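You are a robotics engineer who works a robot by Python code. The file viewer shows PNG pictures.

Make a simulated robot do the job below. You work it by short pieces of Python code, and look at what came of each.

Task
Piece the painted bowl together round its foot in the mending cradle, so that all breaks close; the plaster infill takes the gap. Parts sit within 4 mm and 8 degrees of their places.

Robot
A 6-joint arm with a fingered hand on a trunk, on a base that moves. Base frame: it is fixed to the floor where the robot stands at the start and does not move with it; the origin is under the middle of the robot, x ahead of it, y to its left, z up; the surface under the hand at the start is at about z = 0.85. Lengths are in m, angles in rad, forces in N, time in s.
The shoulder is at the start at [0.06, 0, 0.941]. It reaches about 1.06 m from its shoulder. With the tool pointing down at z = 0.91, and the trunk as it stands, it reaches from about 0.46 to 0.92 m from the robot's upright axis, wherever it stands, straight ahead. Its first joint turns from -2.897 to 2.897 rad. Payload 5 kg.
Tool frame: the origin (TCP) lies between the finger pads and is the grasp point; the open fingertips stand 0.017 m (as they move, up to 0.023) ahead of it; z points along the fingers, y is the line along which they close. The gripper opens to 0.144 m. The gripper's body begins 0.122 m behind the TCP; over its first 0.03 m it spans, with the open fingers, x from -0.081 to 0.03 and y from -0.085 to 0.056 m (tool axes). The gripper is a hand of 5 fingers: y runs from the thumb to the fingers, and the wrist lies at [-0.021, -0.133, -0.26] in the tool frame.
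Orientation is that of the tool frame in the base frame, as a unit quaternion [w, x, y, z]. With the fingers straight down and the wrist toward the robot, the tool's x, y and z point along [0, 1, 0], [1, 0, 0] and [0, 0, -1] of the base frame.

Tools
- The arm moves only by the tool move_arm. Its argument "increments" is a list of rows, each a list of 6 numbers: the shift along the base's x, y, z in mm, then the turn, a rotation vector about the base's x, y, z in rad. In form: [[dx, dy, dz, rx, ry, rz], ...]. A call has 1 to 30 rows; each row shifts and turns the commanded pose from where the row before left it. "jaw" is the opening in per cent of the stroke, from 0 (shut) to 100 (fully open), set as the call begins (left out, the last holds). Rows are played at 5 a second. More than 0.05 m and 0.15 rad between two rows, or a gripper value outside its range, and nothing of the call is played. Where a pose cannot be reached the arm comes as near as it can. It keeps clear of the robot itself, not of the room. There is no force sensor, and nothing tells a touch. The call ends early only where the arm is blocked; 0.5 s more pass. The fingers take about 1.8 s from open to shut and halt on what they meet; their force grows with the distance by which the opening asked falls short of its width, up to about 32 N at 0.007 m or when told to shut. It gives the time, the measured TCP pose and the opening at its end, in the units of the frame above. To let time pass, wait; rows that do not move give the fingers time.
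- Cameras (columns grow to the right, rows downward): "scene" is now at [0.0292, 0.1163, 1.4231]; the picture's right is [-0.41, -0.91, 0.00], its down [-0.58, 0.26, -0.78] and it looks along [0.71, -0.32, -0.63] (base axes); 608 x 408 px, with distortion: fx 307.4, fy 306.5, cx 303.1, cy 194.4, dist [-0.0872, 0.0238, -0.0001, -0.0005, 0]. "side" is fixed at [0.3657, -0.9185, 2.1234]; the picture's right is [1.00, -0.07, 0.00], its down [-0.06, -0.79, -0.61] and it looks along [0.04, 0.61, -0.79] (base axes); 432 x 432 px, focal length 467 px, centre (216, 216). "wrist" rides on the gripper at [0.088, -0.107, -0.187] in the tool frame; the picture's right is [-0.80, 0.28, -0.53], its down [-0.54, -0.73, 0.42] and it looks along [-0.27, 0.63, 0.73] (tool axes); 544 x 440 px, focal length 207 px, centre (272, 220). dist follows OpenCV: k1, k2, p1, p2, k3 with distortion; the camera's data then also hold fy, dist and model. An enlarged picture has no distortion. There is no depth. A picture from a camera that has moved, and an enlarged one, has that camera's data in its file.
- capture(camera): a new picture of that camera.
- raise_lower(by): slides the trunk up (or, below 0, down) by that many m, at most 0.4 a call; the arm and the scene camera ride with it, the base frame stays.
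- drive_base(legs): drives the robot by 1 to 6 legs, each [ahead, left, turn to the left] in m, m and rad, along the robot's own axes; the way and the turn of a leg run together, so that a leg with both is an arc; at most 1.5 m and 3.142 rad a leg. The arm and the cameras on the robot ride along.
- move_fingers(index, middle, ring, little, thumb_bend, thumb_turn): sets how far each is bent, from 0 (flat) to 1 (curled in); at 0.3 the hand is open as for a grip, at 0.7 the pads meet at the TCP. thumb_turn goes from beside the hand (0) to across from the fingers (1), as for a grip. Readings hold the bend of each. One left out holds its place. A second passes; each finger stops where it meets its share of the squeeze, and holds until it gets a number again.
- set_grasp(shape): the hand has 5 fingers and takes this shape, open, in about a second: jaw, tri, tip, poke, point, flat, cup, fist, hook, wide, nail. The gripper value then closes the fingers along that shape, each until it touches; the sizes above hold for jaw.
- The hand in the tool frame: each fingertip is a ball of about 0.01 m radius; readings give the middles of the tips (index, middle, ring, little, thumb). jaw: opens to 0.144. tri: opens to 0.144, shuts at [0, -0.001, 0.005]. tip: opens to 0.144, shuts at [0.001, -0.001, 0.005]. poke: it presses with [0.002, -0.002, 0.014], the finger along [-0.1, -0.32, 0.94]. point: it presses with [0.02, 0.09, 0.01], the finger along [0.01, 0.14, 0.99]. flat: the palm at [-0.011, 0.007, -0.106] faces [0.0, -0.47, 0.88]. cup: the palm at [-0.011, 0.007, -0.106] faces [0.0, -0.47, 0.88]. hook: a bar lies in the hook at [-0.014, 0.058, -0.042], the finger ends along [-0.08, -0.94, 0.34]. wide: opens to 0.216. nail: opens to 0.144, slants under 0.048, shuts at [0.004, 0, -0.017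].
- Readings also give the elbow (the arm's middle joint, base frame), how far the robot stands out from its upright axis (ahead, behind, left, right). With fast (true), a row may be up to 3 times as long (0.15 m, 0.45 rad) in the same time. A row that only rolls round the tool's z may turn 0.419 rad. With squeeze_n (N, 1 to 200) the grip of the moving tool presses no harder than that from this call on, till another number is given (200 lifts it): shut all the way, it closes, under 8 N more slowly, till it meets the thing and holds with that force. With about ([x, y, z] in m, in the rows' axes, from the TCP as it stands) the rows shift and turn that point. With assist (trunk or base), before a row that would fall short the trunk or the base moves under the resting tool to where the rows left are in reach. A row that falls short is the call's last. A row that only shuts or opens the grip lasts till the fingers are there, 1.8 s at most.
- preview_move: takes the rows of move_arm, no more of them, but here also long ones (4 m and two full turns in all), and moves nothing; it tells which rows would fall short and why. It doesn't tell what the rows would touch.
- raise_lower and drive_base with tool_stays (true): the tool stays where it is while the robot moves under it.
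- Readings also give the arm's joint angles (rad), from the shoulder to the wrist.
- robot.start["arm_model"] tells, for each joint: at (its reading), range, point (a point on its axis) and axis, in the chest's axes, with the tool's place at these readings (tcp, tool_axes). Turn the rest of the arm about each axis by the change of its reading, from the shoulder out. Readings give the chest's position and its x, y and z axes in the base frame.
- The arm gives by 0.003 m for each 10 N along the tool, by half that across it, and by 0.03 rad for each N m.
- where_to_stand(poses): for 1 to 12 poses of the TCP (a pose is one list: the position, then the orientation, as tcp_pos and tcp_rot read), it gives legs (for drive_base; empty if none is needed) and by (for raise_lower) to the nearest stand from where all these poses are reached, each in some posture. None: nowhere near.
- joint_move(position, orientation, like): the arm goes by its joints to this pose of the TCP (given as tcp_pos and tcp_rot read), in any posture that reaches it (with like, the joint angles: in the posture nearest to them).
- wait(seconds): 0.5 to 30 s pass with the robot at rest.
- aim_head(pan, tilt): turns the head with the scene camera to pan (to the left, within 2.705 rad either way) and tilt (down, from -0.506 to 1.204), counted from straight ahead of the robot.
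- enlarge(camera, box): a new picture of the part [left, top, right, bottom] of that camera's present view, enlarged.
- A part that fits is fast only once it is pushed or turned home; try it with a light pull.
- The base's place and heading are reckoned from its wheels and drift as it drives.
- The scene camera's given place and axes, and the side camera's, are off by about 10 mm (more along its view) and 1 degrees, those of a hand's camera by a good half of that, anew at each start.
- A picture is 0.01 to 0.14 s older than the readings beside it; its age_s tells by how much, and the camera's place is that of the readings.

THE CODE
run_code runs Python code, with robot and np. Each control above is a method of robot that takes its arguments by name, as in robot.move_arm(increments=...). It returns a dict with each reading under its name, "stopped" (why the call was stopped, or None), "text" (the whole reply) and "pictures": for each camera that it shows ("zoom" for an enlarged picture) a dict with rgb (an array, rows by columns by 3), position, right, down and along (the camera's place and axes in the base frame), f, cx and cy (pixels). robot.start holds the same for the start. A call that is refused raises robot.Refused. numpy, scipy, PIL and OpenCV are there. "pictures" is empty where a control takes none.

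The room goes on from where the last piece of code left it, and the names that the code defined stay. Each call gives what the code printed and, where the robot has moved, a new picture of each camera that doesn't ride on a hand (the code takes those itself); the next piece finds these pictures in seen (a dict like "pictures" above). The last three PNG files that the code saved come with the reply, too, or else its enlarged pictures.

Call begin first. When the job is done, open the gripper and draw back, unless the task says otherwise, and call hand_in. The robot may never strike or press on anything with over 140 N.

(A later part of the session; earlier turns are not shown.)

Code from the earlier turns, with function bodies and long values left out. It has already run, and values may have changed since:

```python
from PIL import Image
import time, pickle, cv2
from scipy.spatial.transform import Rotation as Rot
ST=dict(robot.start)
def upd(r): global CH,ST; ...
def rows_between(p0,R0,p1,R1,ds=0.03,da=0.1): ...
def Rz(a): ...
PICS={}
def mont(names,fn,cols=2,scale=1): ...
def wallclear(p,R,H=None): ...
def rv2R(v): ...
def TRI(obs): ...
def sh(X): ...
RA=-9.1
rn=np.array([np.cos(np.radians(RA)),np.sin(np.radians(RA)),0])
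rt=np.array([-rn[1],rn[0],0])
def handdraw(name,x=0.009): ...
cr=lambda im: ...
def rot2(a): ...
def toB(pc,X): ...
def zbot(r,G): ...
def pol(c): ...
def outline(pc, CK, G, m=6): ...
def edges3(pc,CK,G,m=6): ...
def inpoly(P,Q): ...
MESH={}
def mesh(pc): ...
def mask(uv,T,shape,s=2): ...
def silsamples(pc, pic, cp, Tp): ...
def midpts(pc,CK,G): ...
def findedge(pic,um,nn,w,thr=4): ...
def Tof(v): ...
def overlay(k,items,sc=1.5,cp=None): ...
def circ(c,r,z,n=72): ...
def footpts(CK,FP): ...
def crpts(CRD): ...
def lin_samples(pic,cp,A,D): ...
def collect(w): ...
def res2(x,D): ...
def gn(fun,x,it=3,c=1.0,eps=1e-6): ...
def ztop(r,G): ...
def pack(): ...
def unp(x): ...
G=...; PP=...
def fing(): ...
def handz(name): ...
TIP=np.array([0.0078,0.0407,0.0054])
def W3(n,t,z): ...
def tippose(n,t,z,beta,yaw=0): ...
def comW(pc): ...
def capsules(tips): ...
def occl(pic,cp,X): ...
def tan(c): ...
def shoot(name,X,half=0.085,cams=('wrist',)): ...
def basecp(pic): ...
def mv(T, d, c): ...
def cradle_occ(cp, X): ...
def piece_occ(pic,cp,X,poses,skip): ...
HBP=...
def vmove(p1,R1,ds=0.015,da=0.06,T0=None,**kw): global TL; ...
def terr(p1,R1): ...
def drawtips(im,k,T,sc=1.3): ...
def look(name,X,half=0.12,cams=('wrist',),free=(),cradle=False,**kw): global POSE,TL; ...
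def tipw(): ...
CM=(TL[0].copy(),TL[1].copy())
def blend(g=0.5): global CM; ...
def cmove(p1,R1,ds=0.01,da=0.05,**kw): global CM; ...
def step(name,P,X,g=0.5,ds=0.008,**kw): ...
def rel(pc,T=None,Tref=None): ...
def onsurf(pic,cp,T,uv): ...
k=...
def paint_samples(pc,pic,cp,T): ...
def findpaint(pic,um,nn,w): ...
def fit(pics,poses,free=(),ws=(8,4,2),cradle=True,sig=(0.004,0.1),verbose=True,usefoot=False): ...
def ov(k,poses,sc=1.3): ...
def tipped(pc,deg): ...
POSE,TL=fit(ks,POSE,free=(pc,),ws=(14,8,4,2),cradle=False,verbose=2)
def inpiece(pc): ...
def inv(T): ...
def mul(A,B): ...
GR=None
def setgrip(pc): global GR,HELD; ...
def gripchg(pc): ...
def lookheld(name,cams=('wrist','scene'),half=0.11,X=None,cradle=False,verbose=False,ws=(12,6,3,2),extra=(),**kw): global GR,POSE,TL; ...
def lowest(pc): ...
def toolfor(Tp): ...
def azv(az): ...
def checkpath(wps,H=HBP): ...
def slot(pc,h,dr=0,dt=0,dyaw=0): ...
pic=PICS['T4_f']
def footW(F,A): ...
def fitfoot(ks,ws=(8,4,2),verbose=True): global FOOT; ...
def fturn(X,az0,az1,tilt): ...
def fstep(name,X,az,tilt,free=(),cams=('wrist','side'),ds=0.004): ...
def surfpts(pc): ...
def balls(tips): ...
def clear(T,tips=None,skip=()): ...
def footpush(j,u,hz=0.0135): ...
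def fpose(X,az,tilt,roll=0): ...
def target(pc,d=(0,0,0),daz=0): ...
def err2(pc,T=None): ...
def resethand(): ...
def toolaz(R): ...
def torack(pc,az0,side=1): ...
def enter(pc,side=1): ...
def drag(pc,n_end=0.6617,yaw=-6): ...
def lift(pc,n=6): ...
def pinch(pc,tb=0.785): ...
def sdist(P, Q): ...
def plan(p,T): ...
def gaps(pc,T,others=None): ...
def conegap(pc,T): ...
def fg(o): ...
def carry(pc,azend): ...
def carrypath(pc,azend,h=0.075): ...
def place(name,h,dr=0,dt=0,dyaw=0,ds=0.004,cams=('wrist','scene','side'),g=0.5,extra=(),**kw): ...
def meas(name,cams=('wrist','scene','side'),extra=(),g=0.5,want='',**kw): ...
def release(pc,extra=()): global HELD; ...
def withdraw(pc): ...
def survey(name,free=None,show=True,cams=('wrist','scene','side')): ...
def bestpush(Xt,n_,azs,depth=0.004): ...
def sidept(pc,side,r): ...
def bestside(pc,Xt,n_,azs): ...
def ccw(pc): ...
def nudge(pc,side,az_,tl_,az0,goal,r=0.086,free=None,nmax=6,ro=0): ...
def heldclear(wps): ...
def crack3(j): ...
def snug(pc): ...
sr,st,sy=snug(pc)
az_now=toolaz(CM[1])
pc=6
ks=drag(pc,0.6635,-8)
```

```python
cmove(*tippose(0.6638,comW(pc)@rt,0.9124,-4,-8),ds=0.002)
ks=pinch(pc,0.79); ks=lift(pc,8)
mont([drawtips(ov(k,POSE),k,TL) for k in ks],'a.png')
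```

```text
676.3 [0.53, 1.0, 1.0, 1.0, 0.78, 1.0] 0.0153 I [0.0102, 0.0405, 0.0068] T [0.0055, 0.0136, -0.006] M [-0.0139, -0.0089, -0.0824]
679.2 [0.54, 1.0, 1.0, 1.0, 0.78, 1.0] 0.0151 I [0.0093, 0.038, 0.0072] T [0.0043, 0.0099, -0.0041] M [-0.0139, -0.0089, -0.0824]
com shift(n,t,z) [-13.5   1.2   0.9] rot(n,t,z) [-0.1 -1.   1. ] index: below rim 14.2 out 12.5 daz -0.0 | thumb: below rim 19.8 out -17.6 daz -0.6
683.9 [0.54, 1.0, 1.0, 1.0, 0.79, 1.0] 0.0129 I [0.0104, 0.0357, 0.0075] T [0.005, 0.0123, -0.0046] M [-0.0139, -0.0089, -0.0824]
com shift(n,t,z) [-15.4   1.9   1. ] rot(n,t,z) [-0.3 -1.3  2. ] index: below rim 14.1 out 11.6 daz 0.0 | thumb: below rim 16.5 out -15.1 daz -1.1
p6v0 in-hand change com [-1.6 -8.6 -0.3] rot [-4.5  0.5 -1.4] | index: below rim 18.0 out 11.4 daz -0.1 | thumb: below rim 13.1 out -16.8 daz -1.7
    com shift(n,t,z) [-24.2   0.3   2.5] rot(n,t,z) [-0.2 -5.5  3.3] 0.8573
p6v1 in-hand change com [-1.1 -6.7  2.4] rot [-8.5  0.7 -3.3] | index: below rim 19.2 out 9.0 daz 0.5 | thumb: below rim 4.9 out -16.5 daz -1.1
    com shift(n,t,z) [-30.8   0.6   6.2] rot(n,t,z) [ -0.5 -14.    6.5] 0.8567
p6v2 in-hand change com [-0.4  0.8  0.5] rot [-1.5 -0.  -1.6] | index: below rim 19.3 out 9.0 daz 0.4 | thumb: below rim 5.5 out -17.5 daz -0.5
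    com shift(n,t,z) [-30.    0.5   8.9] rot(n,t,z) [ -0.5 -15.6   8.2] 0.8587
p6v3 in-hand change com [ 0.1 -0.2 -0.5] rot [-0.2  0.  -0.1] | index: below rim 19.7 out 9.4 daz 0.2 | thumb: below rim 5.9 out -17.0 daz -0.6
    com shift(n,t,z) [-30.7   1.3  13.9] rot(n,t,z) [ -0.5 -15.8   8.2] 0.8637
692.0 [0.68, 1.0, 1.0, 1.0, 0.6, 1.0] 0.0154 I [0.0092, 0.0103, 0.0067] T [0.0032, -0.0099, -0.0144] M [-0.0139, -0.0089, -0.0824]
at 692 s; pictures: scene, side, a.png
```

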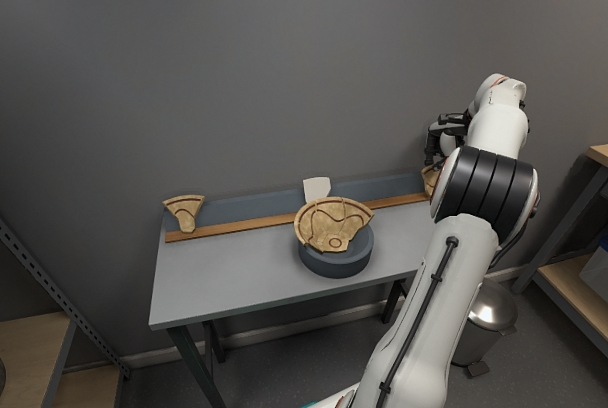

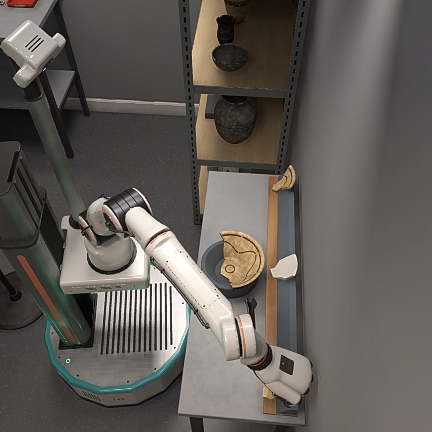

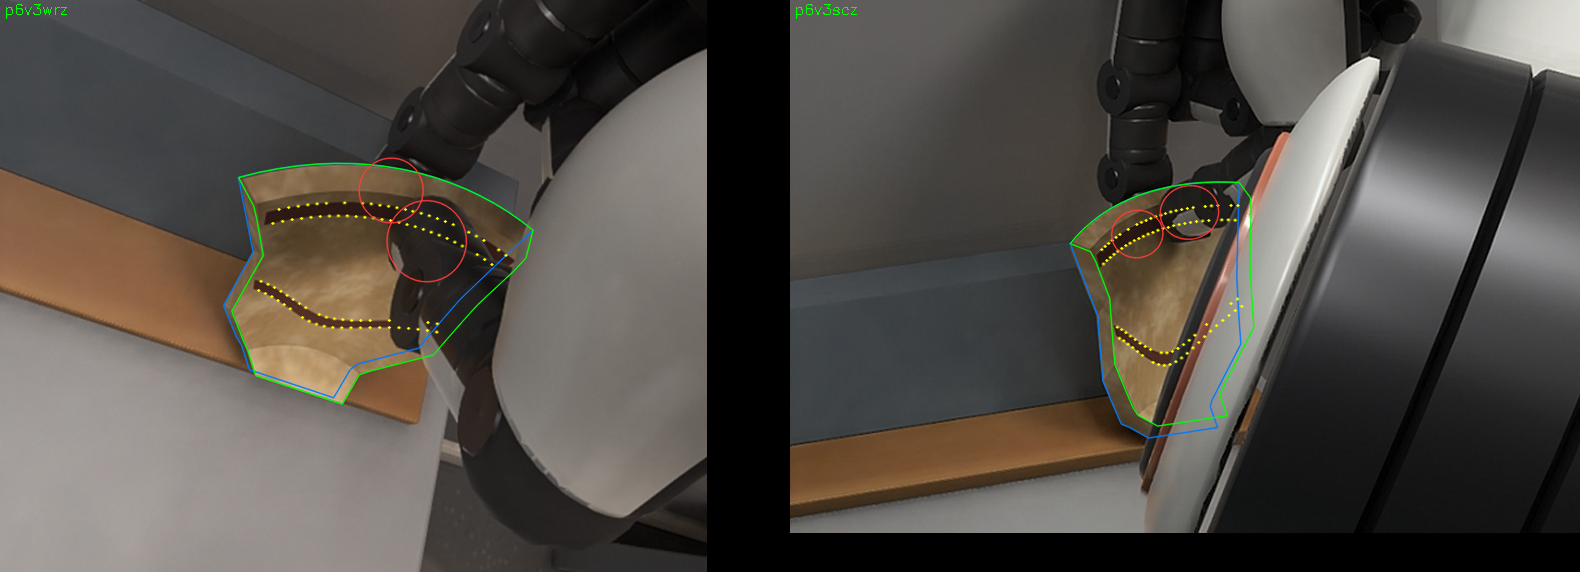

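```python
import inspect
upd(robot.wait(seconds=3)); fing()
ks=lookheld('p6w0',cams=('wrist','scene','side'),ws=(12,6,3,2)); print(rel(6),inpiece(6),lowest(6))
print(clear(toolfor(slot(6,0)),skip=(6,)))
T=toolfor(slot(6,0)); print(toolaz(T[1]), np.degrees(np.arccos(-T[1][2,2])), T[1].round(2))
```

```text
695.0 [0.68, 1.0, 1.0, 1.0, 0.6, 1.0] 0.0154 I [0.0092, 0.0103, 0.0067] T [0.0032, -0.0099, -0.0144] M [-0.0139, -0.0089, -0.0824]
p6w0 in-hand change com [ 0.2 -0.2 -0.6] rot [-0.1  0.  -0.1] | index: below rim 20.3 out 9.8 daz 0.1 | thumb: below rim 6.4 out -16.5 daz -0.8
com shift(n,t,z) [-30.8   2.   14.5] rot(n,t,z) [ -0.6 -15.9   8.3] index: below rim 20.3 out 9.8 daz 0.1 | thumb: below rim 6.4 out -16.5 daz -0.8 0.8643
{'cradle': (np.float64(0.0), 'idx')}
-137.8002205333882 20.243069373935132 [[ 0.67 -0.71  0.22]
 [-0.74 -0.62  0.26]
 [-0.05 -0.34 -0.94]]
at 695 s; pictures: scene, side, 1816_zoom.png, 1818_zoom.png, 1820_zoom.png
```

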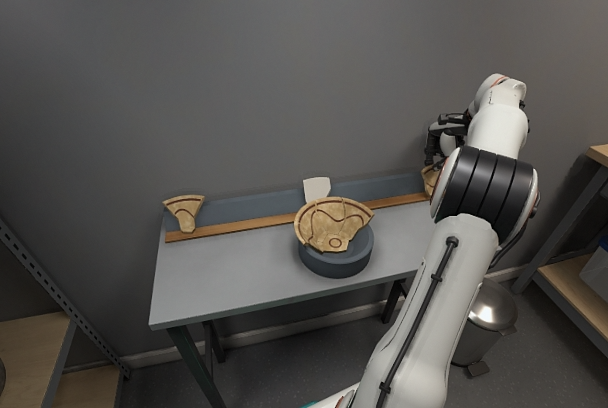

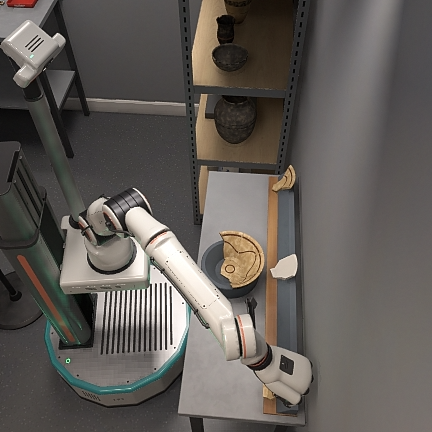

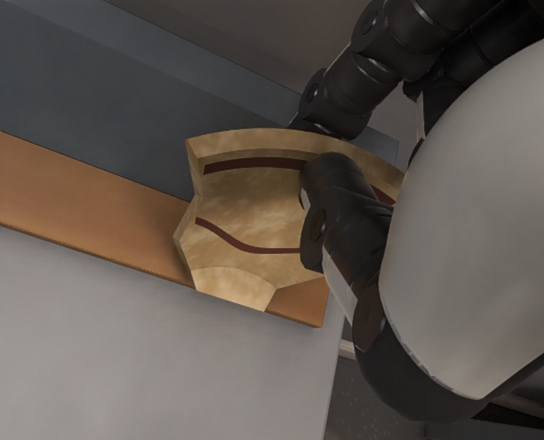

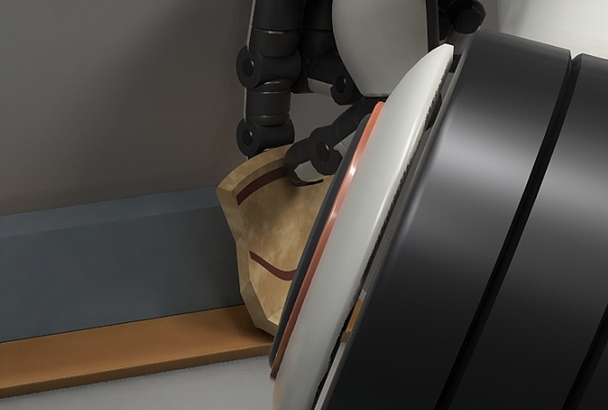

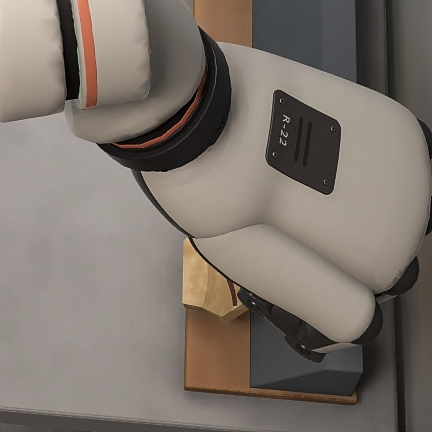

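```python
blend(0.8)
print(sh(CM[0]), sh(comW(6)), lowest(6))
cmove(CM[0]+W3(0.004,0,0.003),CM[1],ds=0.003)
cmove(CM[0]+W3(0.0,0.12,0.0),CM[1],ds=0.015); upd(robot.wait(seconds=1)); fing()
ks=lookheld('p6w1',cams=('wrist','scene','side'),ws=(12,6,3,2)); print(rel(6),lowest(6)); blend()
mont([drawtips(ov(k,{6:POSE[6]}),k,TL) for k in ks[:2]],'a.png')
print(G)
```

```text
[ 0.6224 -0.4437  0.9371] [ 0.6397 -0.442   0.8942] 0.8643
698.9 [0.68, 1.0, 1.0, 1.0, 0.6, 1.0] 0.0154 I [0.0092, 0.0103, 0.0067] T [0.0032, -0.0099, -0.0144] M [-0.0139, -0.0089, -0.0824]
p6w1 in-hand change com [-0.4  0.3  1.1] rot [ 0.2 -0.1 -1. ] | index: below rim 19.3 out 9.3 daz 0.1 | thumb: below rim 5.5 out -17.2 daz -0.5
com shift(n,t,z) [-23.6 121.3  15.1] rot(n,t,z) [ -0.5 -15.7   9.4] 0.865
{'r0': np.float64(0.04652436218417019), 'r1': np.float64(0.1005451965530444), 'H': np.float64(0.07107267982681588), 't': np.float64(0.010996896371276068), 'gap': np.float64(0.0004503367113788652), 'tf': np.float64(0.008300818602595612)}
at 699 s; pictures: scene, side, a.png
```

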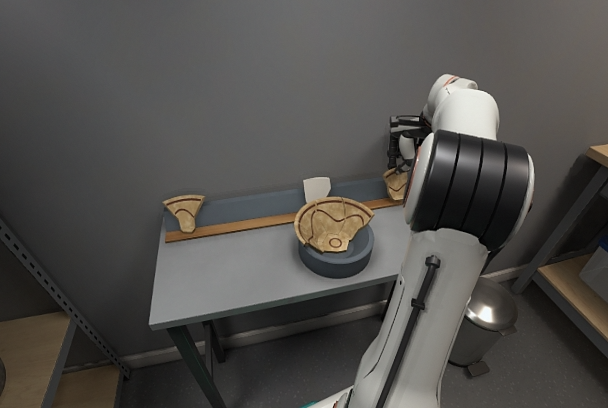

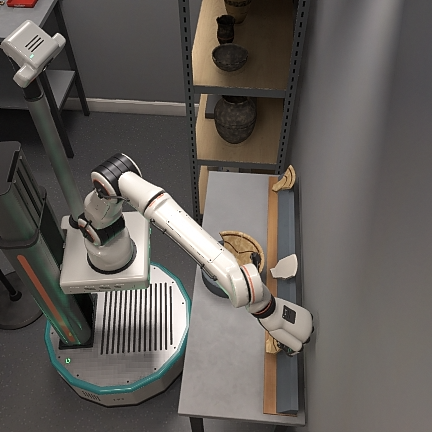

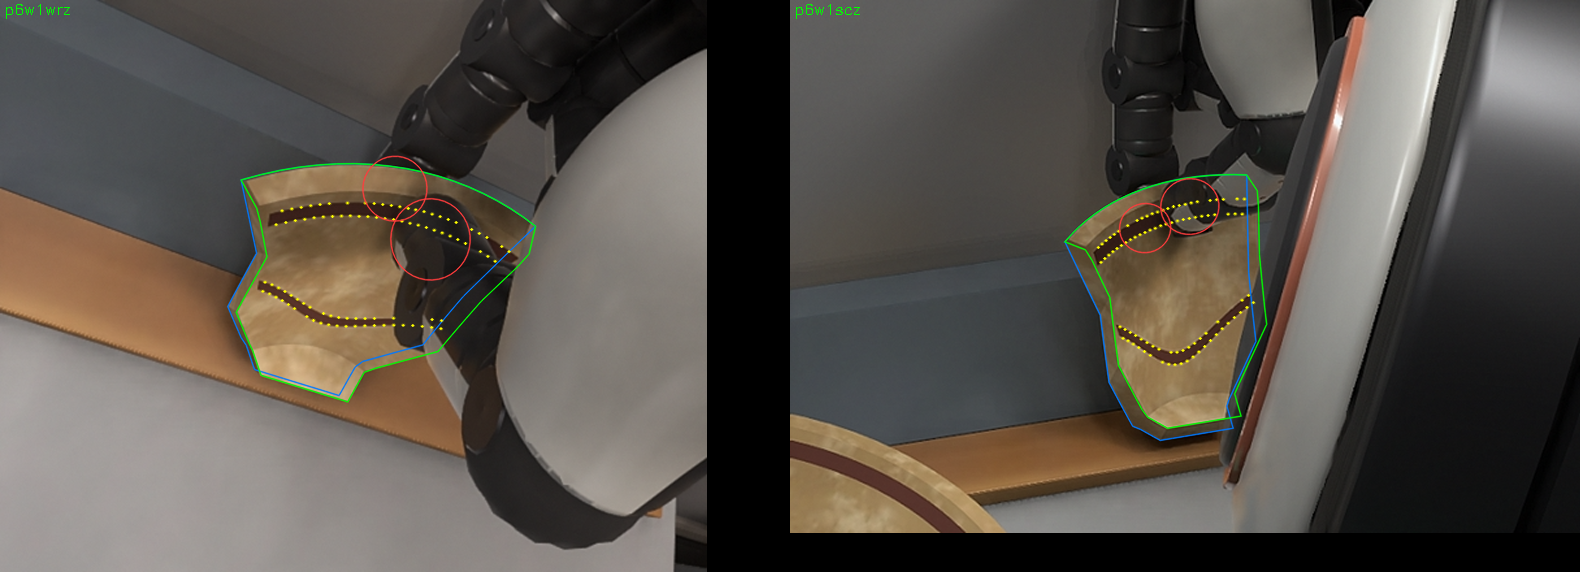

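```python
def wz(box=(200,170,400,332)):
    r=robot.enlarge(camera='wrist',box=list(box)); return r['pictures']['zoom']['rgb']
k=ks[0]; pic=PICS[k]; print({a:(b if np.size(b)<4 else '..') for a,b in pic.items() if a!='cp'})
im0=robot.capture(camera='wrist')['pictures']['wrist']['rgb']
Image.fromarray(im0).save('a.png')
```

```text
Traceback (most recent call last):
  File "code87", line 3, in <module>
    k=ks[0]; pic=PICS[k]; print({a:(b if np.size(b)<4 else '..') for a,b in pic.items() if a!='cp'})
                                         ~~~~~~~^^^
ValueError: setting an array element with a sequence. The requested array has an inhomogeneous shape after 2 dimensions. The detected shape was (2, 3) + inhomogeneous part.
at 699 s; pictures: none, as the robot has not moved
```

```python
cp=basecp(PICS[ks[0]]) 
Ra=CM[1].copy()
Tend=toolfor(target(6,(0,0,0))); Rlev=Rz(-(-122-RA))@Tend[1]
print(np.degrees(Rot.from_matrix(Rlev@Ra.T).as_rotvec()), sh(np.degrees(Rot.from_matrix(Rlev@Ra.T).as_rotvec())))
box=[200,150,380,296]
a0=wz(box)
c=CM[0]+CM[1]@TIP
w=(c+W3(-0.006,0,0.002)-Rlev@TIP,Rlev); checkpath([w]); T=mul(w,GR); V=MESH[6][0]@T[1].T+T[0]; print('lowest',V[:,2].min()); print(heldclear([w]))
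Image.fromarray(a0).save('a.png')
```

```text
[ 3.0092 15.7674 -9.1954] [ 0.4776 16.0448 -9.1954]
path: ik err 0.0 max joint step 0.13 wall -0.018 min q2 0.37 end q [ 0.7037  0.5065  0.      1.1306 -0.381   1.421  -0.6711]
lowest 0.8920012218277797
held piece clearance (0.1255, 2) hand (99, None)
(0.1255, 99)
at 699 s; pictures: a.png
```

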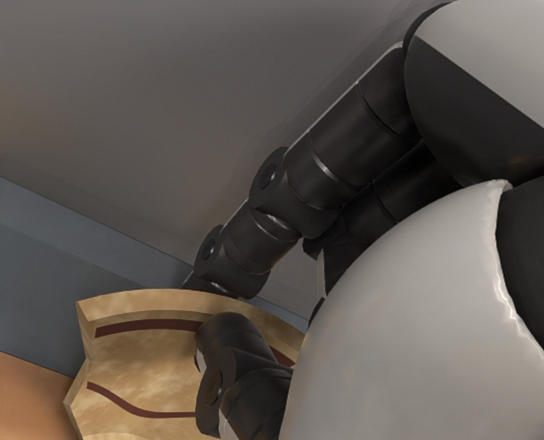

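```python
box=[200,220,320,317]
a0=wz(box)
w1=(CM[0]+W3(-0.07,0,0.0),CM[1]); w2=(c+W3(-0.08,0,-0.02)-Rlev@TIP,Rlev)
checkpath([w1,w2]); heldclear([w1,w2])
for w in (w1,w2):
    T=mul(w,GR); V=MESH[6][0]@T[1].T+T[0]; print('lowest',V[:,2].min(), 'n range',(V@rn).min(),(V@rn).max())
```

```text
path: ik err 0.0 max joint step 0.12 wall 0.016 min q2 0.18 end q [ 0.7728  0.3127  0.      1.4609 -0.2973  1.2547 -0.6939]
held piece clearance (0.0908, 2) hand (99, None)
lowest 0.8657028499604379 n range 0.5183414565158095 0.5685343463742254
lowest 0.8700012218277797 n range 0.4936689692304644 0.5658765150484241
at 699 s; pictures: 1833_zoom.png
```

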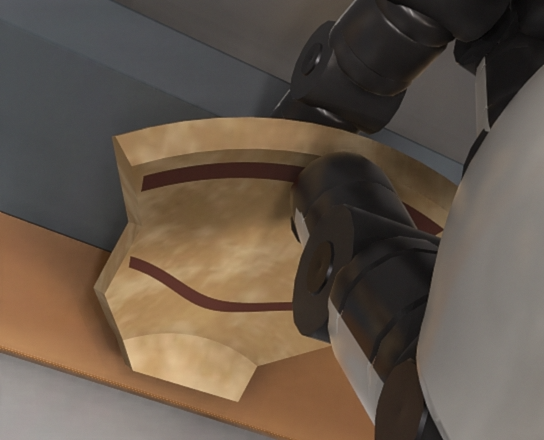

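```python
cmove(*w1,ds=0.012); cmove(*w2,ds=0.005,da=0.05); upd(robot.wait(seconds=2)); fing()
a1=wz(box)
ks=lookheld('p6w2',cams=('wrist','scene','side'),ws=(12,6,3,2)); print(lowest(6)); blend()
e0=cv2.Canny(cv2.GaussianBlur(a0,(0,0),1.2),25,60)>0
o=a1.copy(); o[e0]=(0,255,0)
mont([a1,o],'a.png',scale=1.4)
```

```text
704.4 [0.68, 1.0, 1.0, 1.0, 0.6, 1.0] 0.0155 I [0.0092, 0.0103, 0.0067] T [0.0032, -0.0099, -0.0144] M [-0.0139, -0.0089, -0.0824]
p6w2 in-hand change com [-0.6  1.4  1.2] rot [-1.7  0.1 -2.3] | index: below rim 18.8 out 8.7 daz 0.0 | thumb: below rim 4.2 out -17.3 daz -0.1
0.8668
at 704 s; pictures: scene, side, a.png
```

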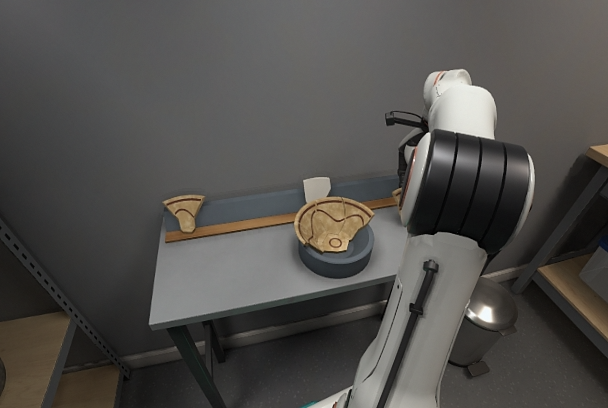

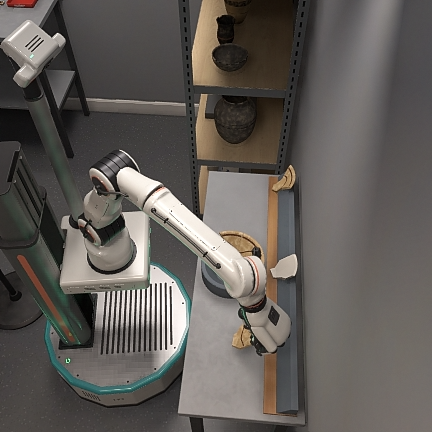

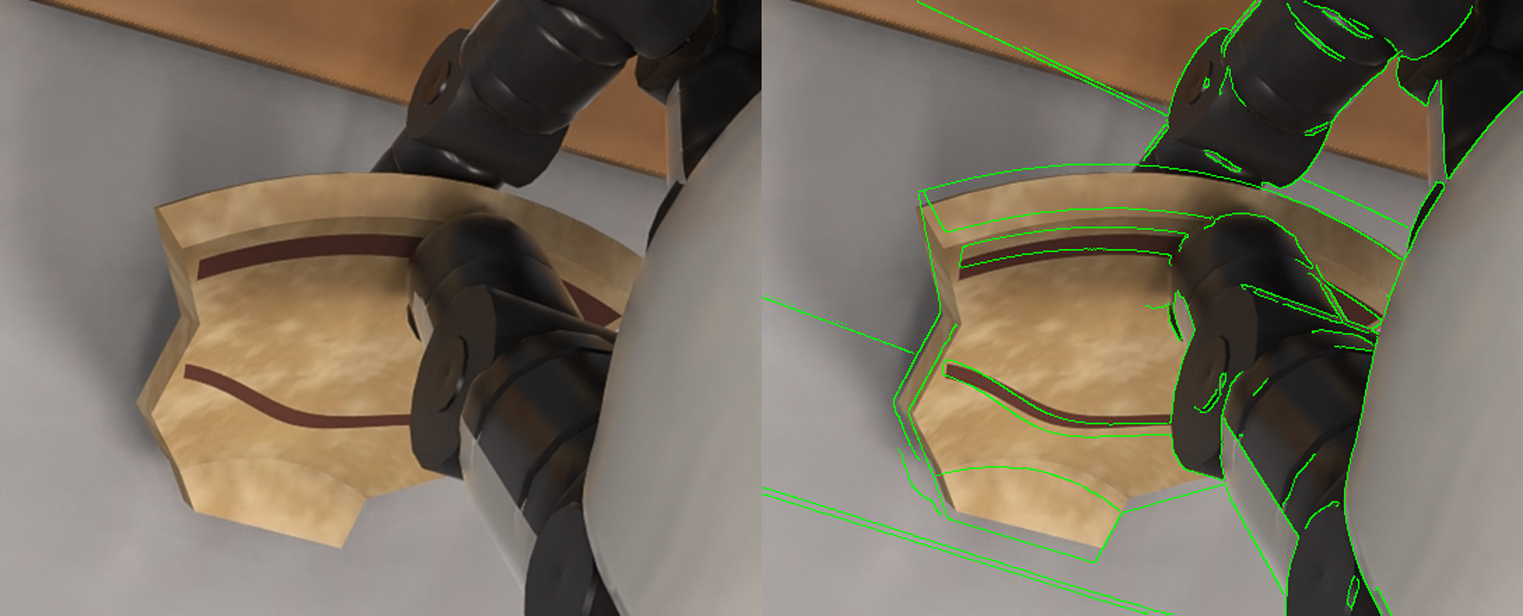

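```python
cmove(CM[0]+[0,0,-0.008],CM[1],ds=0.004)
p0=CM[0].copy()
for i in range(2):
    cmove(p0+[0,0,0.015],CM[1],ds=0.015); cmove(p0,CM[1],ds=0.015)
    cmove(p0+W3(0,-0.02,0),CM[1],ds=0.015); cmove(p0,CM[1],ds=0.015)
upd(robot.wait(seconds=4)); fing()
a2=wz(box)
ks=lookheld('p6w3',cams=('wrist','scene','side'),ws=(12,6,3,2)); print(lowest(6)); blend()
e0=cv2.Canny(cv2.GaussianBlur(a1,(0,0),1.2),25,60)>0
o=a2.copy(); o[e0]=(0,255,0)
mont([o,cv2.resize(drawtips(ov(ks[0],{6:POSE[6]}),ks[0],TL),None,fx=1/1.3,fy=1/1.3,interpolation=cv2.INTER_AREA)],'a.png',scale=1.4)
```

```text
716.3 [0.68, 1.0, 1.0, 1.0, 0.6, 1.0] 0.0155 I [0.0088, 0.0115, 0.0071] T [0.0032, -0.0099, -0.0144] M [-0.0139, -0.0089, -0.0824]
p6w3 in-hand change com [-0.4  0.5  0.4] rot [-0.8 -0.3 -1. ] | index: below rim 18.8 out 9.7 daz -0.5 | thumb: below rim 3.7 out -17.2 daz -0.1
0.8579
at 716 s; pictures: scene, side, a.png
```

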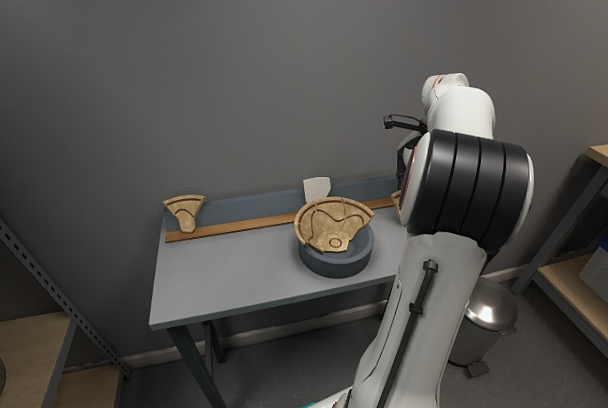

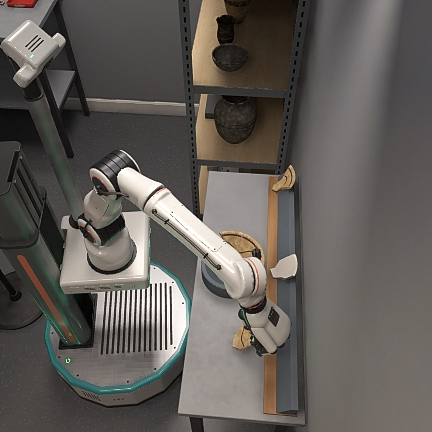

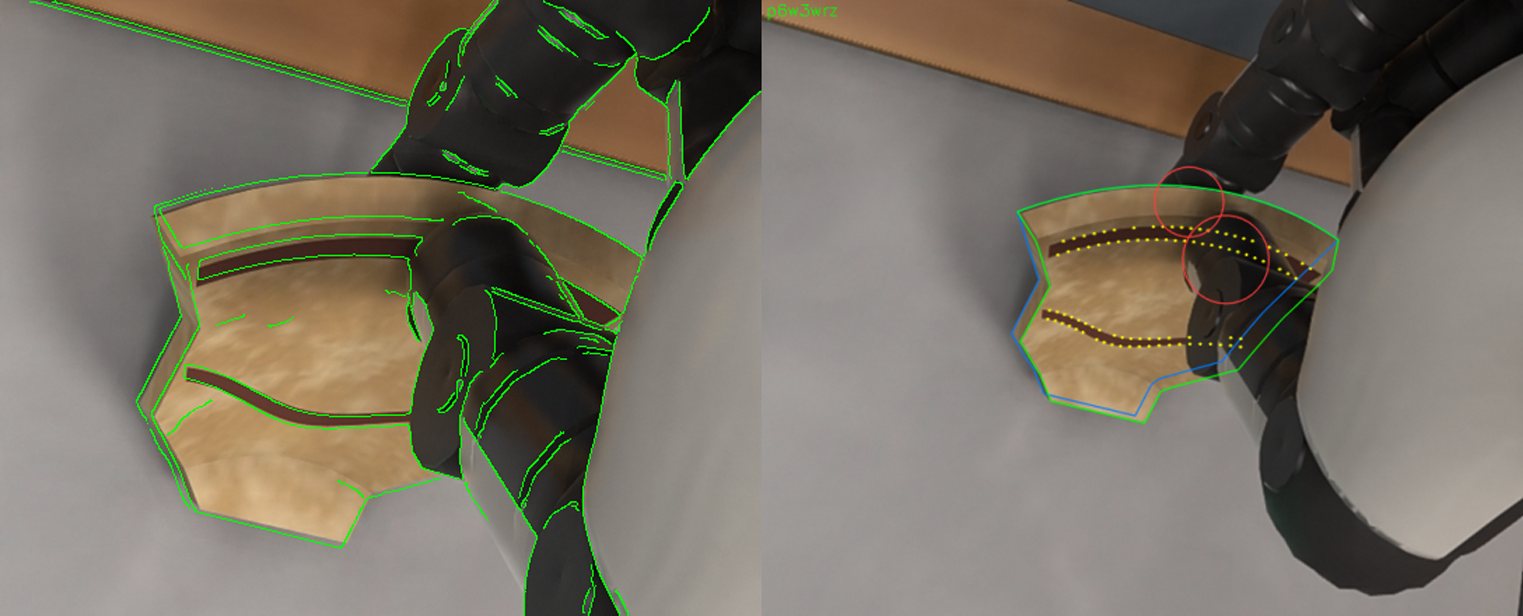

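```python
tc=-0.33
wA=tippose(0.598,tc,0.919,-4,-8); wB=tippose(0.669,tc,0.9185,-4,-8)
w0=(CM[0]+[0,0,0.012],CM[1])
checkpath([w0,wA,wB]); heldclear([w0,wA,wB])
for w in (wA,wB):
    T=mul(w,GR); V=MESH[6][0]@T[1].T+T[0]; i=V[:,2].argmin(); print('lowest',sh(V[i]), 'n range',(V@rn).min(),(V@rn).max(), rel(6,T), sh(w[0]+w[1]@ST['fingertips'][0]))
p,R=w0
for row in rows_between(p,R,*wA,0.005,0.05):
    p=p+np.array(row[:3])/1000;R=rv2R(row[3:])@R; T=mul((p,R),GR); print(round((MESH[6][0]@T[1].T+T[0])[:,2].min(),4),end=' ')
print(TIP, sh(CM[0]+CM[1]@TIP))
```

```text
path: ik err 0.0 max joint step 0.13 wall -0.001 min q2 0.21 end q [ 0.8134  0.3607  0.      1.4568  0.1044  0.9855 -0.9553]
held piece clearance (0.0895, 2) hand (99, None)
lowest [ 0.5252 -0.3549  0.8509] n range 0.5202308408115613 0.56816901929831 com shift(n,t,z) [-94.3 111.7   1.9] rot(n,t,z) [ -0.5 -18.2  12.7] [ 0.5692 -0.3249  0.9193]
lowest [ 0.5962 -0.3549  0.8504] n range 0.5912308408115614 0.6391690192983099 com shift(n,t,z) [-23.3 111.7   1.4] rot(n,t,z) [ -0.5 -18.2  12.7] [ 0.6402 -0.3249  0.9188]
0.8669 0.8639 0.861 0.8583 0.8557 0.8532 0.8509 [0.0078 0.0407 0.0054] [ 0.5883 -0.3216  0.9029]
at 716 s; pictures: none, as the robot has not moved
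```

```python
for b,y,n in ((-4,-8,0.664),(-4,-14,0.664),(-4,-18,0.664),(-6,-14,0.661),(-2,-14,0.668),(0,-14,0.671),(0,-18,0.671)):
    w=tippose(n,tc,0.932,b,y); print(b,y,n,end=' '); checkpath([w0,tippose(0.598,tc,0.934,b,y),w])
    T=mul(w,GR); V=MESH[6][0]@T[1].T+T[0]; i=V[:,2].argmin(); print('    lowest',sh(V[i]), 'n range',(V@rn).min().round(4),(V@rn).max().round(4), rel(6,T), sh(w[0]+w[1]@ST['fingertips'][0]))
V=MESH[6][0]@Tof(PP[6])[1].T+Tof(PP[6])[0]; print('rack n range',(V@rn).min(),(V@rn).max())
```

```text
-4 -8 0.664 path: ik err 0.0 max joint step 0.12 wall 0.004 min q2 0.2 end q [ 0.8188  0.3435  0.      1.4475  0.0896  1.0173 -0.959 ]
    lowest [ 0.5912 -0.3549  0.8639] n range 0.5862 0.6342 com shift(n,t,z) [-28.3 111.7  14.9] rot(n,t,z) [ -0.5 -18.2  12.7] [ 0.6352 -0.3249  0.9323]
-4 -14 0.664 path: ik err 0.0 max joint step 0.15 wall 0.004 min q2 0.17 end q [ 0.7952  0.3146  0.      1.4872  0.0342  0.9572 -0.787 ]
    lowest [ 0.589  -0.3472  0.8639] n range 0.5864 0.6332 com shift(n,t,z) [-28.1 117.2  14.9] rot(n,t,z) [ -1.4 -18.1   6.7] [ 0.6359 -0.322   0.9323]
-4 -18 0.664 path: ik err 0.0 max joint step 0.13 wall 0.005 min q2 0.15 end q [ 0.778   0.2984  0.      1.5091 -0.0131  0.9247 -0.6661]
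    lowest [ 0.588  -0.3419  0.8639] n range 0.5854 0.6334 com shift(n,t,z) [-27.6 120.9  14.9] rot(n,t,z) [ -2.  -18.    2.8] [ 0.6365 -0.32    0.9323]
-6 -14 0.661 path: ik err 0.0 max joint step 0.13 wall 0.006 min q2 0.19 end q [ 0.7917  0.332   0.      1.4506 -0.013   1.0145 -0.7775]
    lowest [ 0.5837 -0.3466  0.8664] n range 0.5814 0.6309 com shift(n,t,z) [-31.8 117.4  16.7] rot(n,t,z) [ -0.8 -16.2   6.7] [ 0.6329 -0.322   0.9334]
-2 -14 0.668 path: ik err 0.0 max joint step 0.13 wall 0.002 min q2 0.15 end q [ 0.7975  0.3007  0.      1.5197  0.083   0.9014 -0.7991]
    lowest [ 0.5963 -0.3163  0.8614] n range 0.5924 0.6365 com shift(n,t,z) [-23.3 117.   13.1] rot(n,t,z) [ -2.  -20.    6.8] [ 0.6399 -0.322   0.9313]
0 -14 0.671 path: ik err 0.0 max joint step 0.16 wall 0.001 min q2 0.13 end q [ 0.8008  0.2857  0.      1.5544  0.1365  0.846  -0.8177]
    lowest [ 0.6017 -0.3169  0.8589] n range 0.5976 0.6388 com shift(n,t,z) [-19.4 116.8  11.3] rot(n,t,z) [ -2.6 -21.9   6.9] [ 0.6429 -0.322   0.9303]
0 -18 0.671 path: ik err 0.0 max joint step 0.14 wall 0.001 min q2 0.11 end q [ 0.781   0.2684  0.      1.5774  0.0785  0.807  -0.6839]
    lowest [ 0.6028 -0.3121  0.8589] n range 0.5965 0.639 com shift(n,t,z) [-18.9 120.3  11.3] rot(n,t,z) [ -3.4 -21.8   2.9] [ 0.6435 -0.32    0.9303]
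rack n range 0.6016975547434232 0.6735753737933771
at 716 s; pictures: none, as the robot has not moved
```

```python
wA=tippose(0.598,tc,0.935,0,-18); wB=tippose(0.660,tc,0.936,0,-18)
checkpath([w0,wA,wB])
cmove(*w0,ds=0.006); cmove(*wA,ds=0.005,da=0.05); cmove(*wB,ds=0.01); upd(robot.wait(seconds=0.5)); fing()
ks=lookheld('p6x0',cams=('wrist','scene','side'),ws=(18,12,6,3,2)); blend(0.8)
def toe(pc,T=None):
    T=T or POSE[pc]; V=MESH[pc][0]@T[1].T+T[0]; i=V[:,2].argmin(); return f'lowest {sh(V[i])} n {(V@rn).min():.4f}..{(V@rn).max():.4f}'
print(rel(6),toe(6),'tip',sh(tipw()),'wall',wallclear(*TL,HBP))
mont([drawtips(ov(k,{6:POSE[6]}),k,TL) for k in ks[:2]],'a.png')
```

```text
path: ik err 0.0 max joint step 0.14 wall 0.012 min q2 0.11 end q [ 0.7932  0.2414  0.      1.6031  0.0866  0.8126 -0.7023]
721.4 [0.68, 1.0, 1.0, 1.0, 0.6, 1.0] 0.0154 I [0.0091, 0.0096, 0.0069] T [0.0032, -0.0099, -0.0144] M [-0.0139, -0.0089, -0.0824]
p6x0 in-hand change com [ 0.7 -2.4 -0.2] rot [2.7 0.1 2.7] | index: below rim 18.0 out 8.7 daz 0.1 | thumb: below rim 3.9 out -17.2 daz -0.4
com shift(n,t,z) [-32.2 121.1  16. ] rot(n,t,z) [ -3.  -19.3   0.3] lowest [ 0.5881 -0.3098  0.8645] n 0.5808..0.6278 tip [ 0.6598 -0.3304  0.9366] wall 0.012522034560997541
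at 721 s; pictures: scene, side, a.png
```

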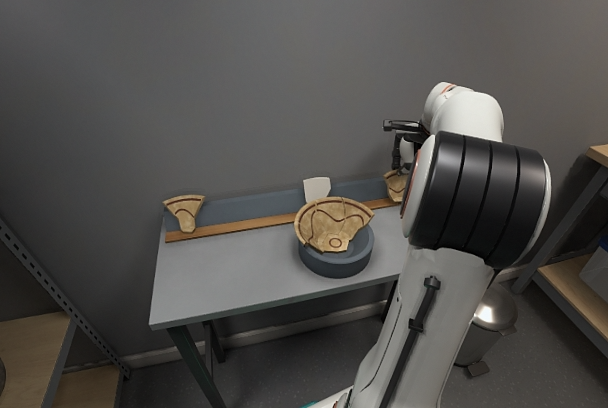

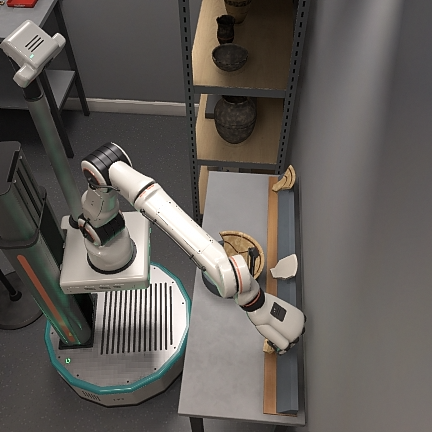

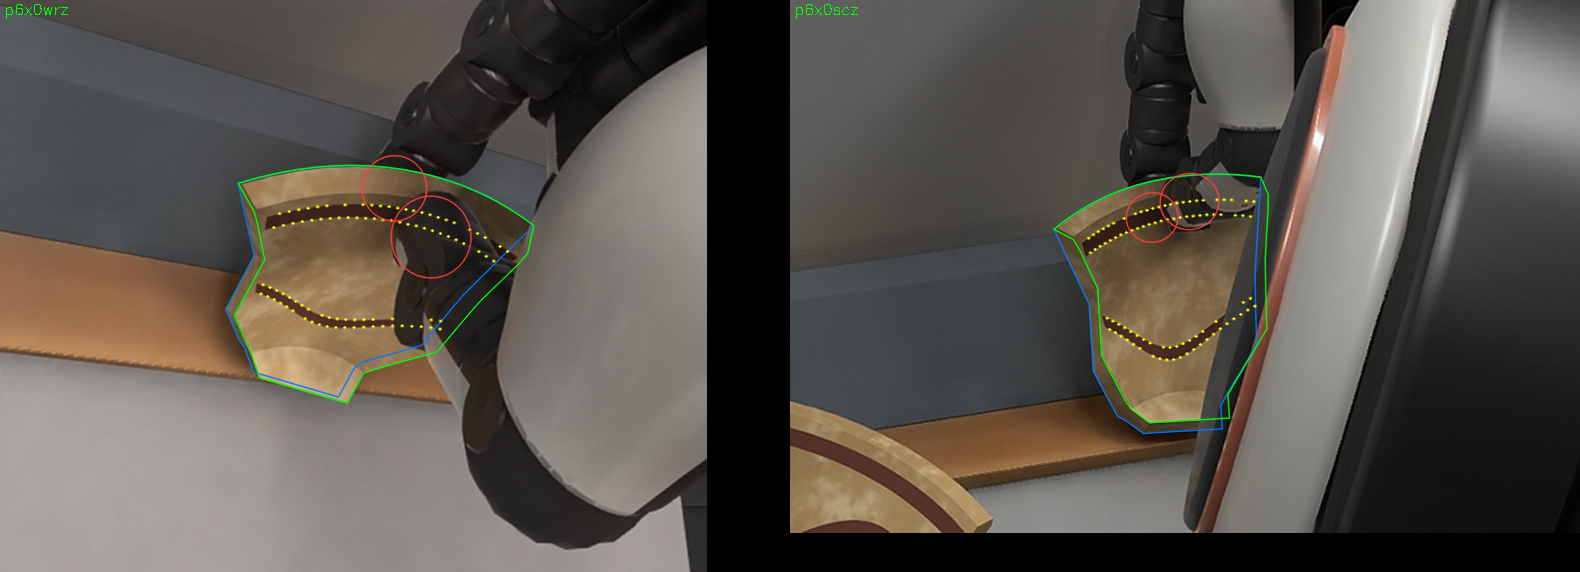

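```python
w=tippose(0.6715,tc,0.936,2,-18); checkpath([w]); T=mul(w,GR); print(toe(6,T),rel(6,T))
z=0.936-((MESH[6][0]@T[1].T+T[0])[:,2].min()-0.858)+0.0003
cmove(*w,ds=0.004); w=tippose(0.6715,tc,z,2,-18); cmove(*w,ds=0.002); upd(robot.wait(seconds=0.5)); fing()
ks=lookheld('p6x1',cams=('wrist','scene','side'),ws=(12,6,3,2)); blend(0.8)
print(rel(6),toe(6),'tip',sh(tipw()),'real tip',sh(TL[0]+TL[1]@ST['fingertips'][0]),'wall',wallclear(*TL,HBP))
mont([drawtips(ov(k,{6:POSE[6]}),k,TL) for k in ks[:2]],'a.png')
```

```text
path: ik err 0.0 max joint step 0.05 wall 0.002 min q2 0.25 end q [ 0.7857  0.2463  0.      1.6121  0.1274  0.7582 -0.7038]
lowest [ 0.6021 -0.3099  0.8616] n 0.5944..0.6389 com shift(n,t,z) [-19.6 121.4  13.7] rot(n,t,z) [ -3.5 -21.1   0.2]
723.6 [0.68, 1.0, 1.0, 1.0, 0.59, 1.0] 0.0156 I [0.0091, 0.0096, 0.0069] T [0.003, -0.0086, -0.015] M [-0.0139, -0.0089, -0.0824]
p6x1 in-hand change com [ 0.7 -1.1 -2.2] rot [0.8 0.1 0.8] | index: below rim 19.7 out 9.8 daz -0.1 | thumb: below rim 5.0 out -15.3 daz -1.2
com shift(n,t,z) [-21.5 121.1  10.5] rot(n,t,z) [ -3.1 -20.4  -0.6] lowest [ 0.5948 -0.3407  0.8586] n 0.5919..0.6376 tip [ 0.6705 -0.3314  0.9306] real tip [ 0.6414 -0.3206  0.928 ] wall 0.003440678152899612
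at 724 s; pictures: scene, side, a.png
```

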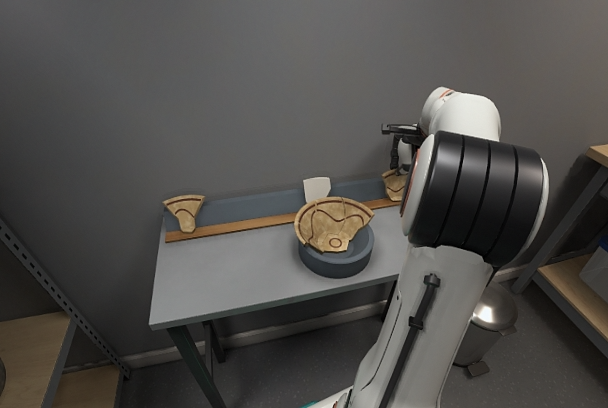

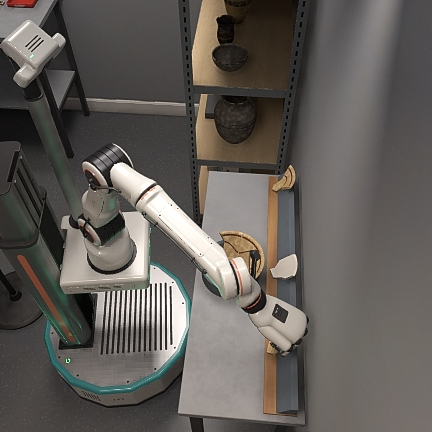

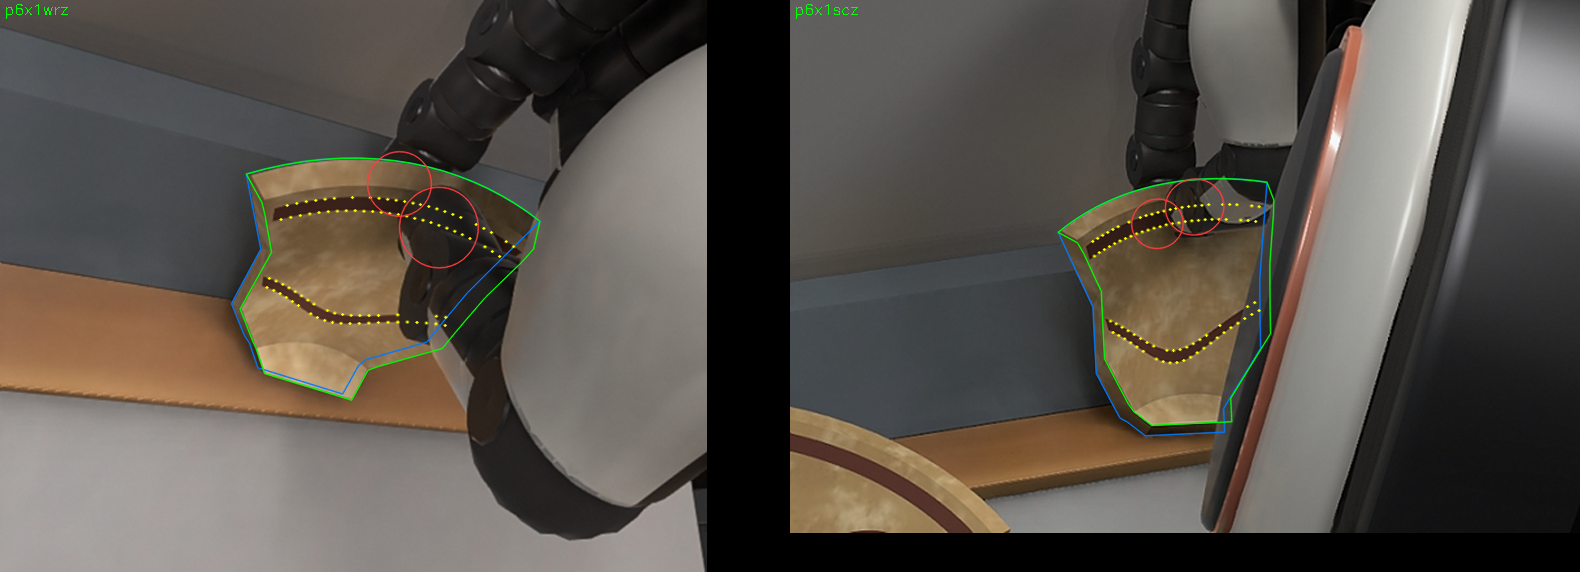

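```python
cmove(CM[0]+[0,0,-0.0006],CM[1],ds=0.001)
upd(robot.move_arm(increments=[[0]*6],squeeze_n=6)); upd(robot.wait(seconds=1.5)); fing()
ks=lookheld('p6x2',cams=('wrist','scene'),ws=(12,6,3,2)); blend(0.8)
print(rel(6),toe(6),'real tip',sh(TL[0]+TL[1]@ST['fingertips'][0]))
mont([drawtips(ov(k,{6:POSE[6]}),k,TL) for k in ks[:2]],'a.png')
```

```text
726.1 [0.69, 1.0, 1.0, 1.0, 0.52, 1.0] 0.0206 I [0.0097, 0.0093, 0.0063] T [0.0012, -0.0141, -0.0185] M [-0.0139, -0.0089, -0.0824]
p6x2 in-hand change com [-0.7 -0.6  1. ] rot [-0.7 -0.1  0.9] | index: below rim 18.1 out 10.3 daz 0.7 | thumb: below rim 2.2 out -20.9 daz -1.3
com shift(n,t,z) [-21.9 119.9   9.5] rot(n,t,z) [ -3.6 -21.   -1.5] lowest [ 0.6001 -0.3107  0.8574] n 0.5916..0.6369 real tip [ 0.6417 -0.3205  0.9286]
at 726 s; pictures: scene, side, a.png
```

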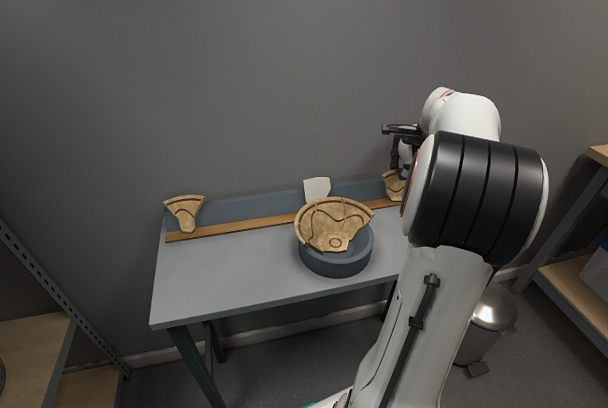

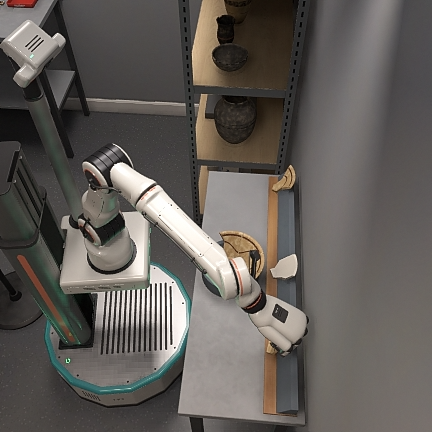

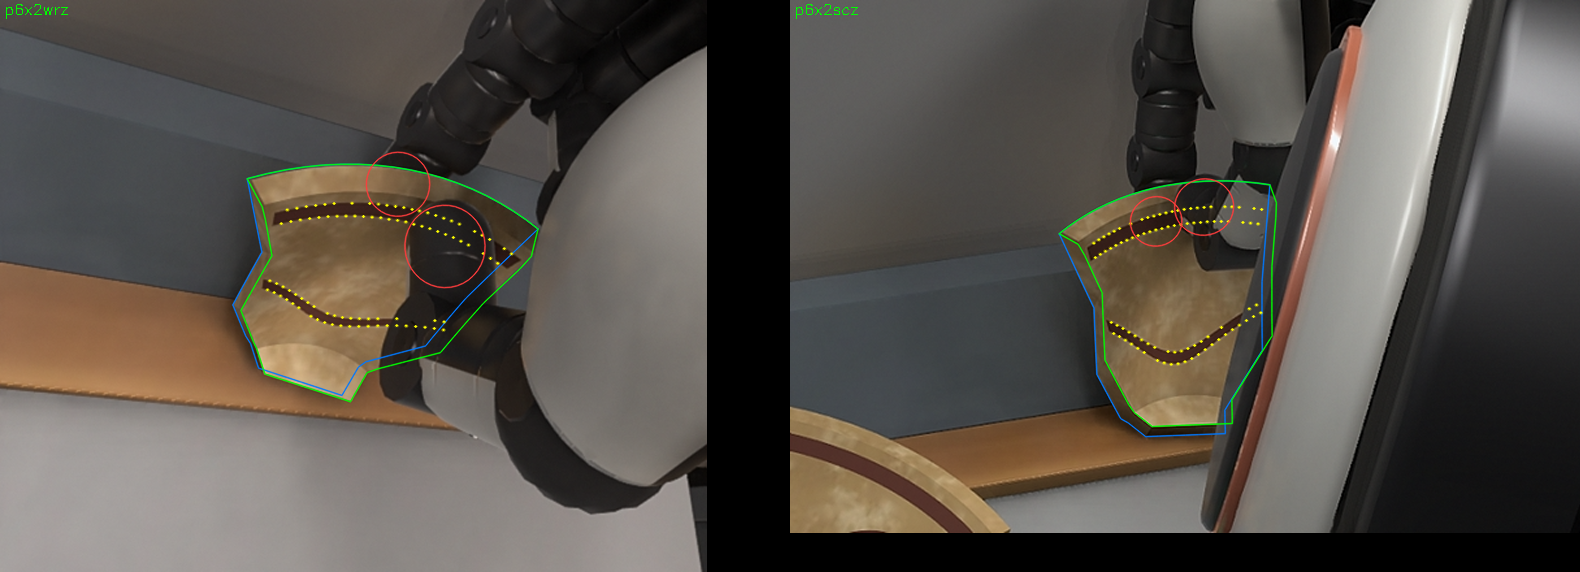

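```python
HELD=None
upd(robot.move_fingers(thumb_bend=0.4,thumb_turn=1.0)); upd(robot.wait(seconds=1.5)); fing()
Xc=comW(6)
def rt_(): return sh(TL[0]+TL[1]@ST['fingertips'][0])
ks=look('p6y0',Xc,cams=('wrist','scene'),free=(6,),ws=(14,10,5,2),verbose=False); blend(); print(rel(6),toe(6),inpiece(6),rt_())
cmove(*tippose(0.6705,tc+0.002,0.925,2,-18),ds=0.002)
upd(robot.move_fingers(index=0.65)); upd(robot.wait(seconds=1.5)); fing()
POSE[6]=mv(POSE[6],np.r_[0,0,0,rt*np.radians(5)],W3(0.597,-0.322,0.858))
ks=look('p6y1',Xc,cams=('wrist','scene'),free=(6,),ws=(18,14,10,5,2),verbose=False); blend(); print(rel(6),toe(6),inpiece(6),rt_())
mont([drawtips(ov(k,{6:POSE[6]}),k,TL) for k in ks[:2]],'a.png')
```

```text
728.8 [0.69, 1.0, 1.0, 1.0, 0.48, 0.99] 0.0363 I [0.0097, 0.0093, 0.0063] T [0.004, -0.0422, 0.0012] M [-0.0139, -0.0089, -0.0824]
com shift(n,t,z) [-20.9 118.4   8. ] rot(n,t,z) [ -3.7 -21.1  -1.6] lowest [ 0.6012 -0.3123  0.8559] n 0.5926..0.6378 index: below rim 16.5 out 8.7 daz 1.7 | thumb: below rim 26.1 out -40.8 daz 12.1 [ 0.6416 -0.3202  0.929 ]
732.9 [0.63, 1.0, 1.0, 1.0, 0.49, 0.99] 0.0638 I [0.009, 0.0213, 0.0067] T [0.001, -0.0572, 0.0042] M [-0.0139, -0.0089, -0.0824]
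com shift(n,t,z) [-16.2 115.9   6.6] rot(n,t,z) [ -9.9 -11.4  -4.1] lowest [ 0.5991 -0.3176  0.857 ] n 0.5901..0.6503 index: below rim 15.5 out 10.2 daz 4.0 | thumb: below rim 44.4 out -57.4 daz 35.6 [ 0.6527 -0.3181  0.9227]
at 733 s; pictures: scene, side, a.png
```

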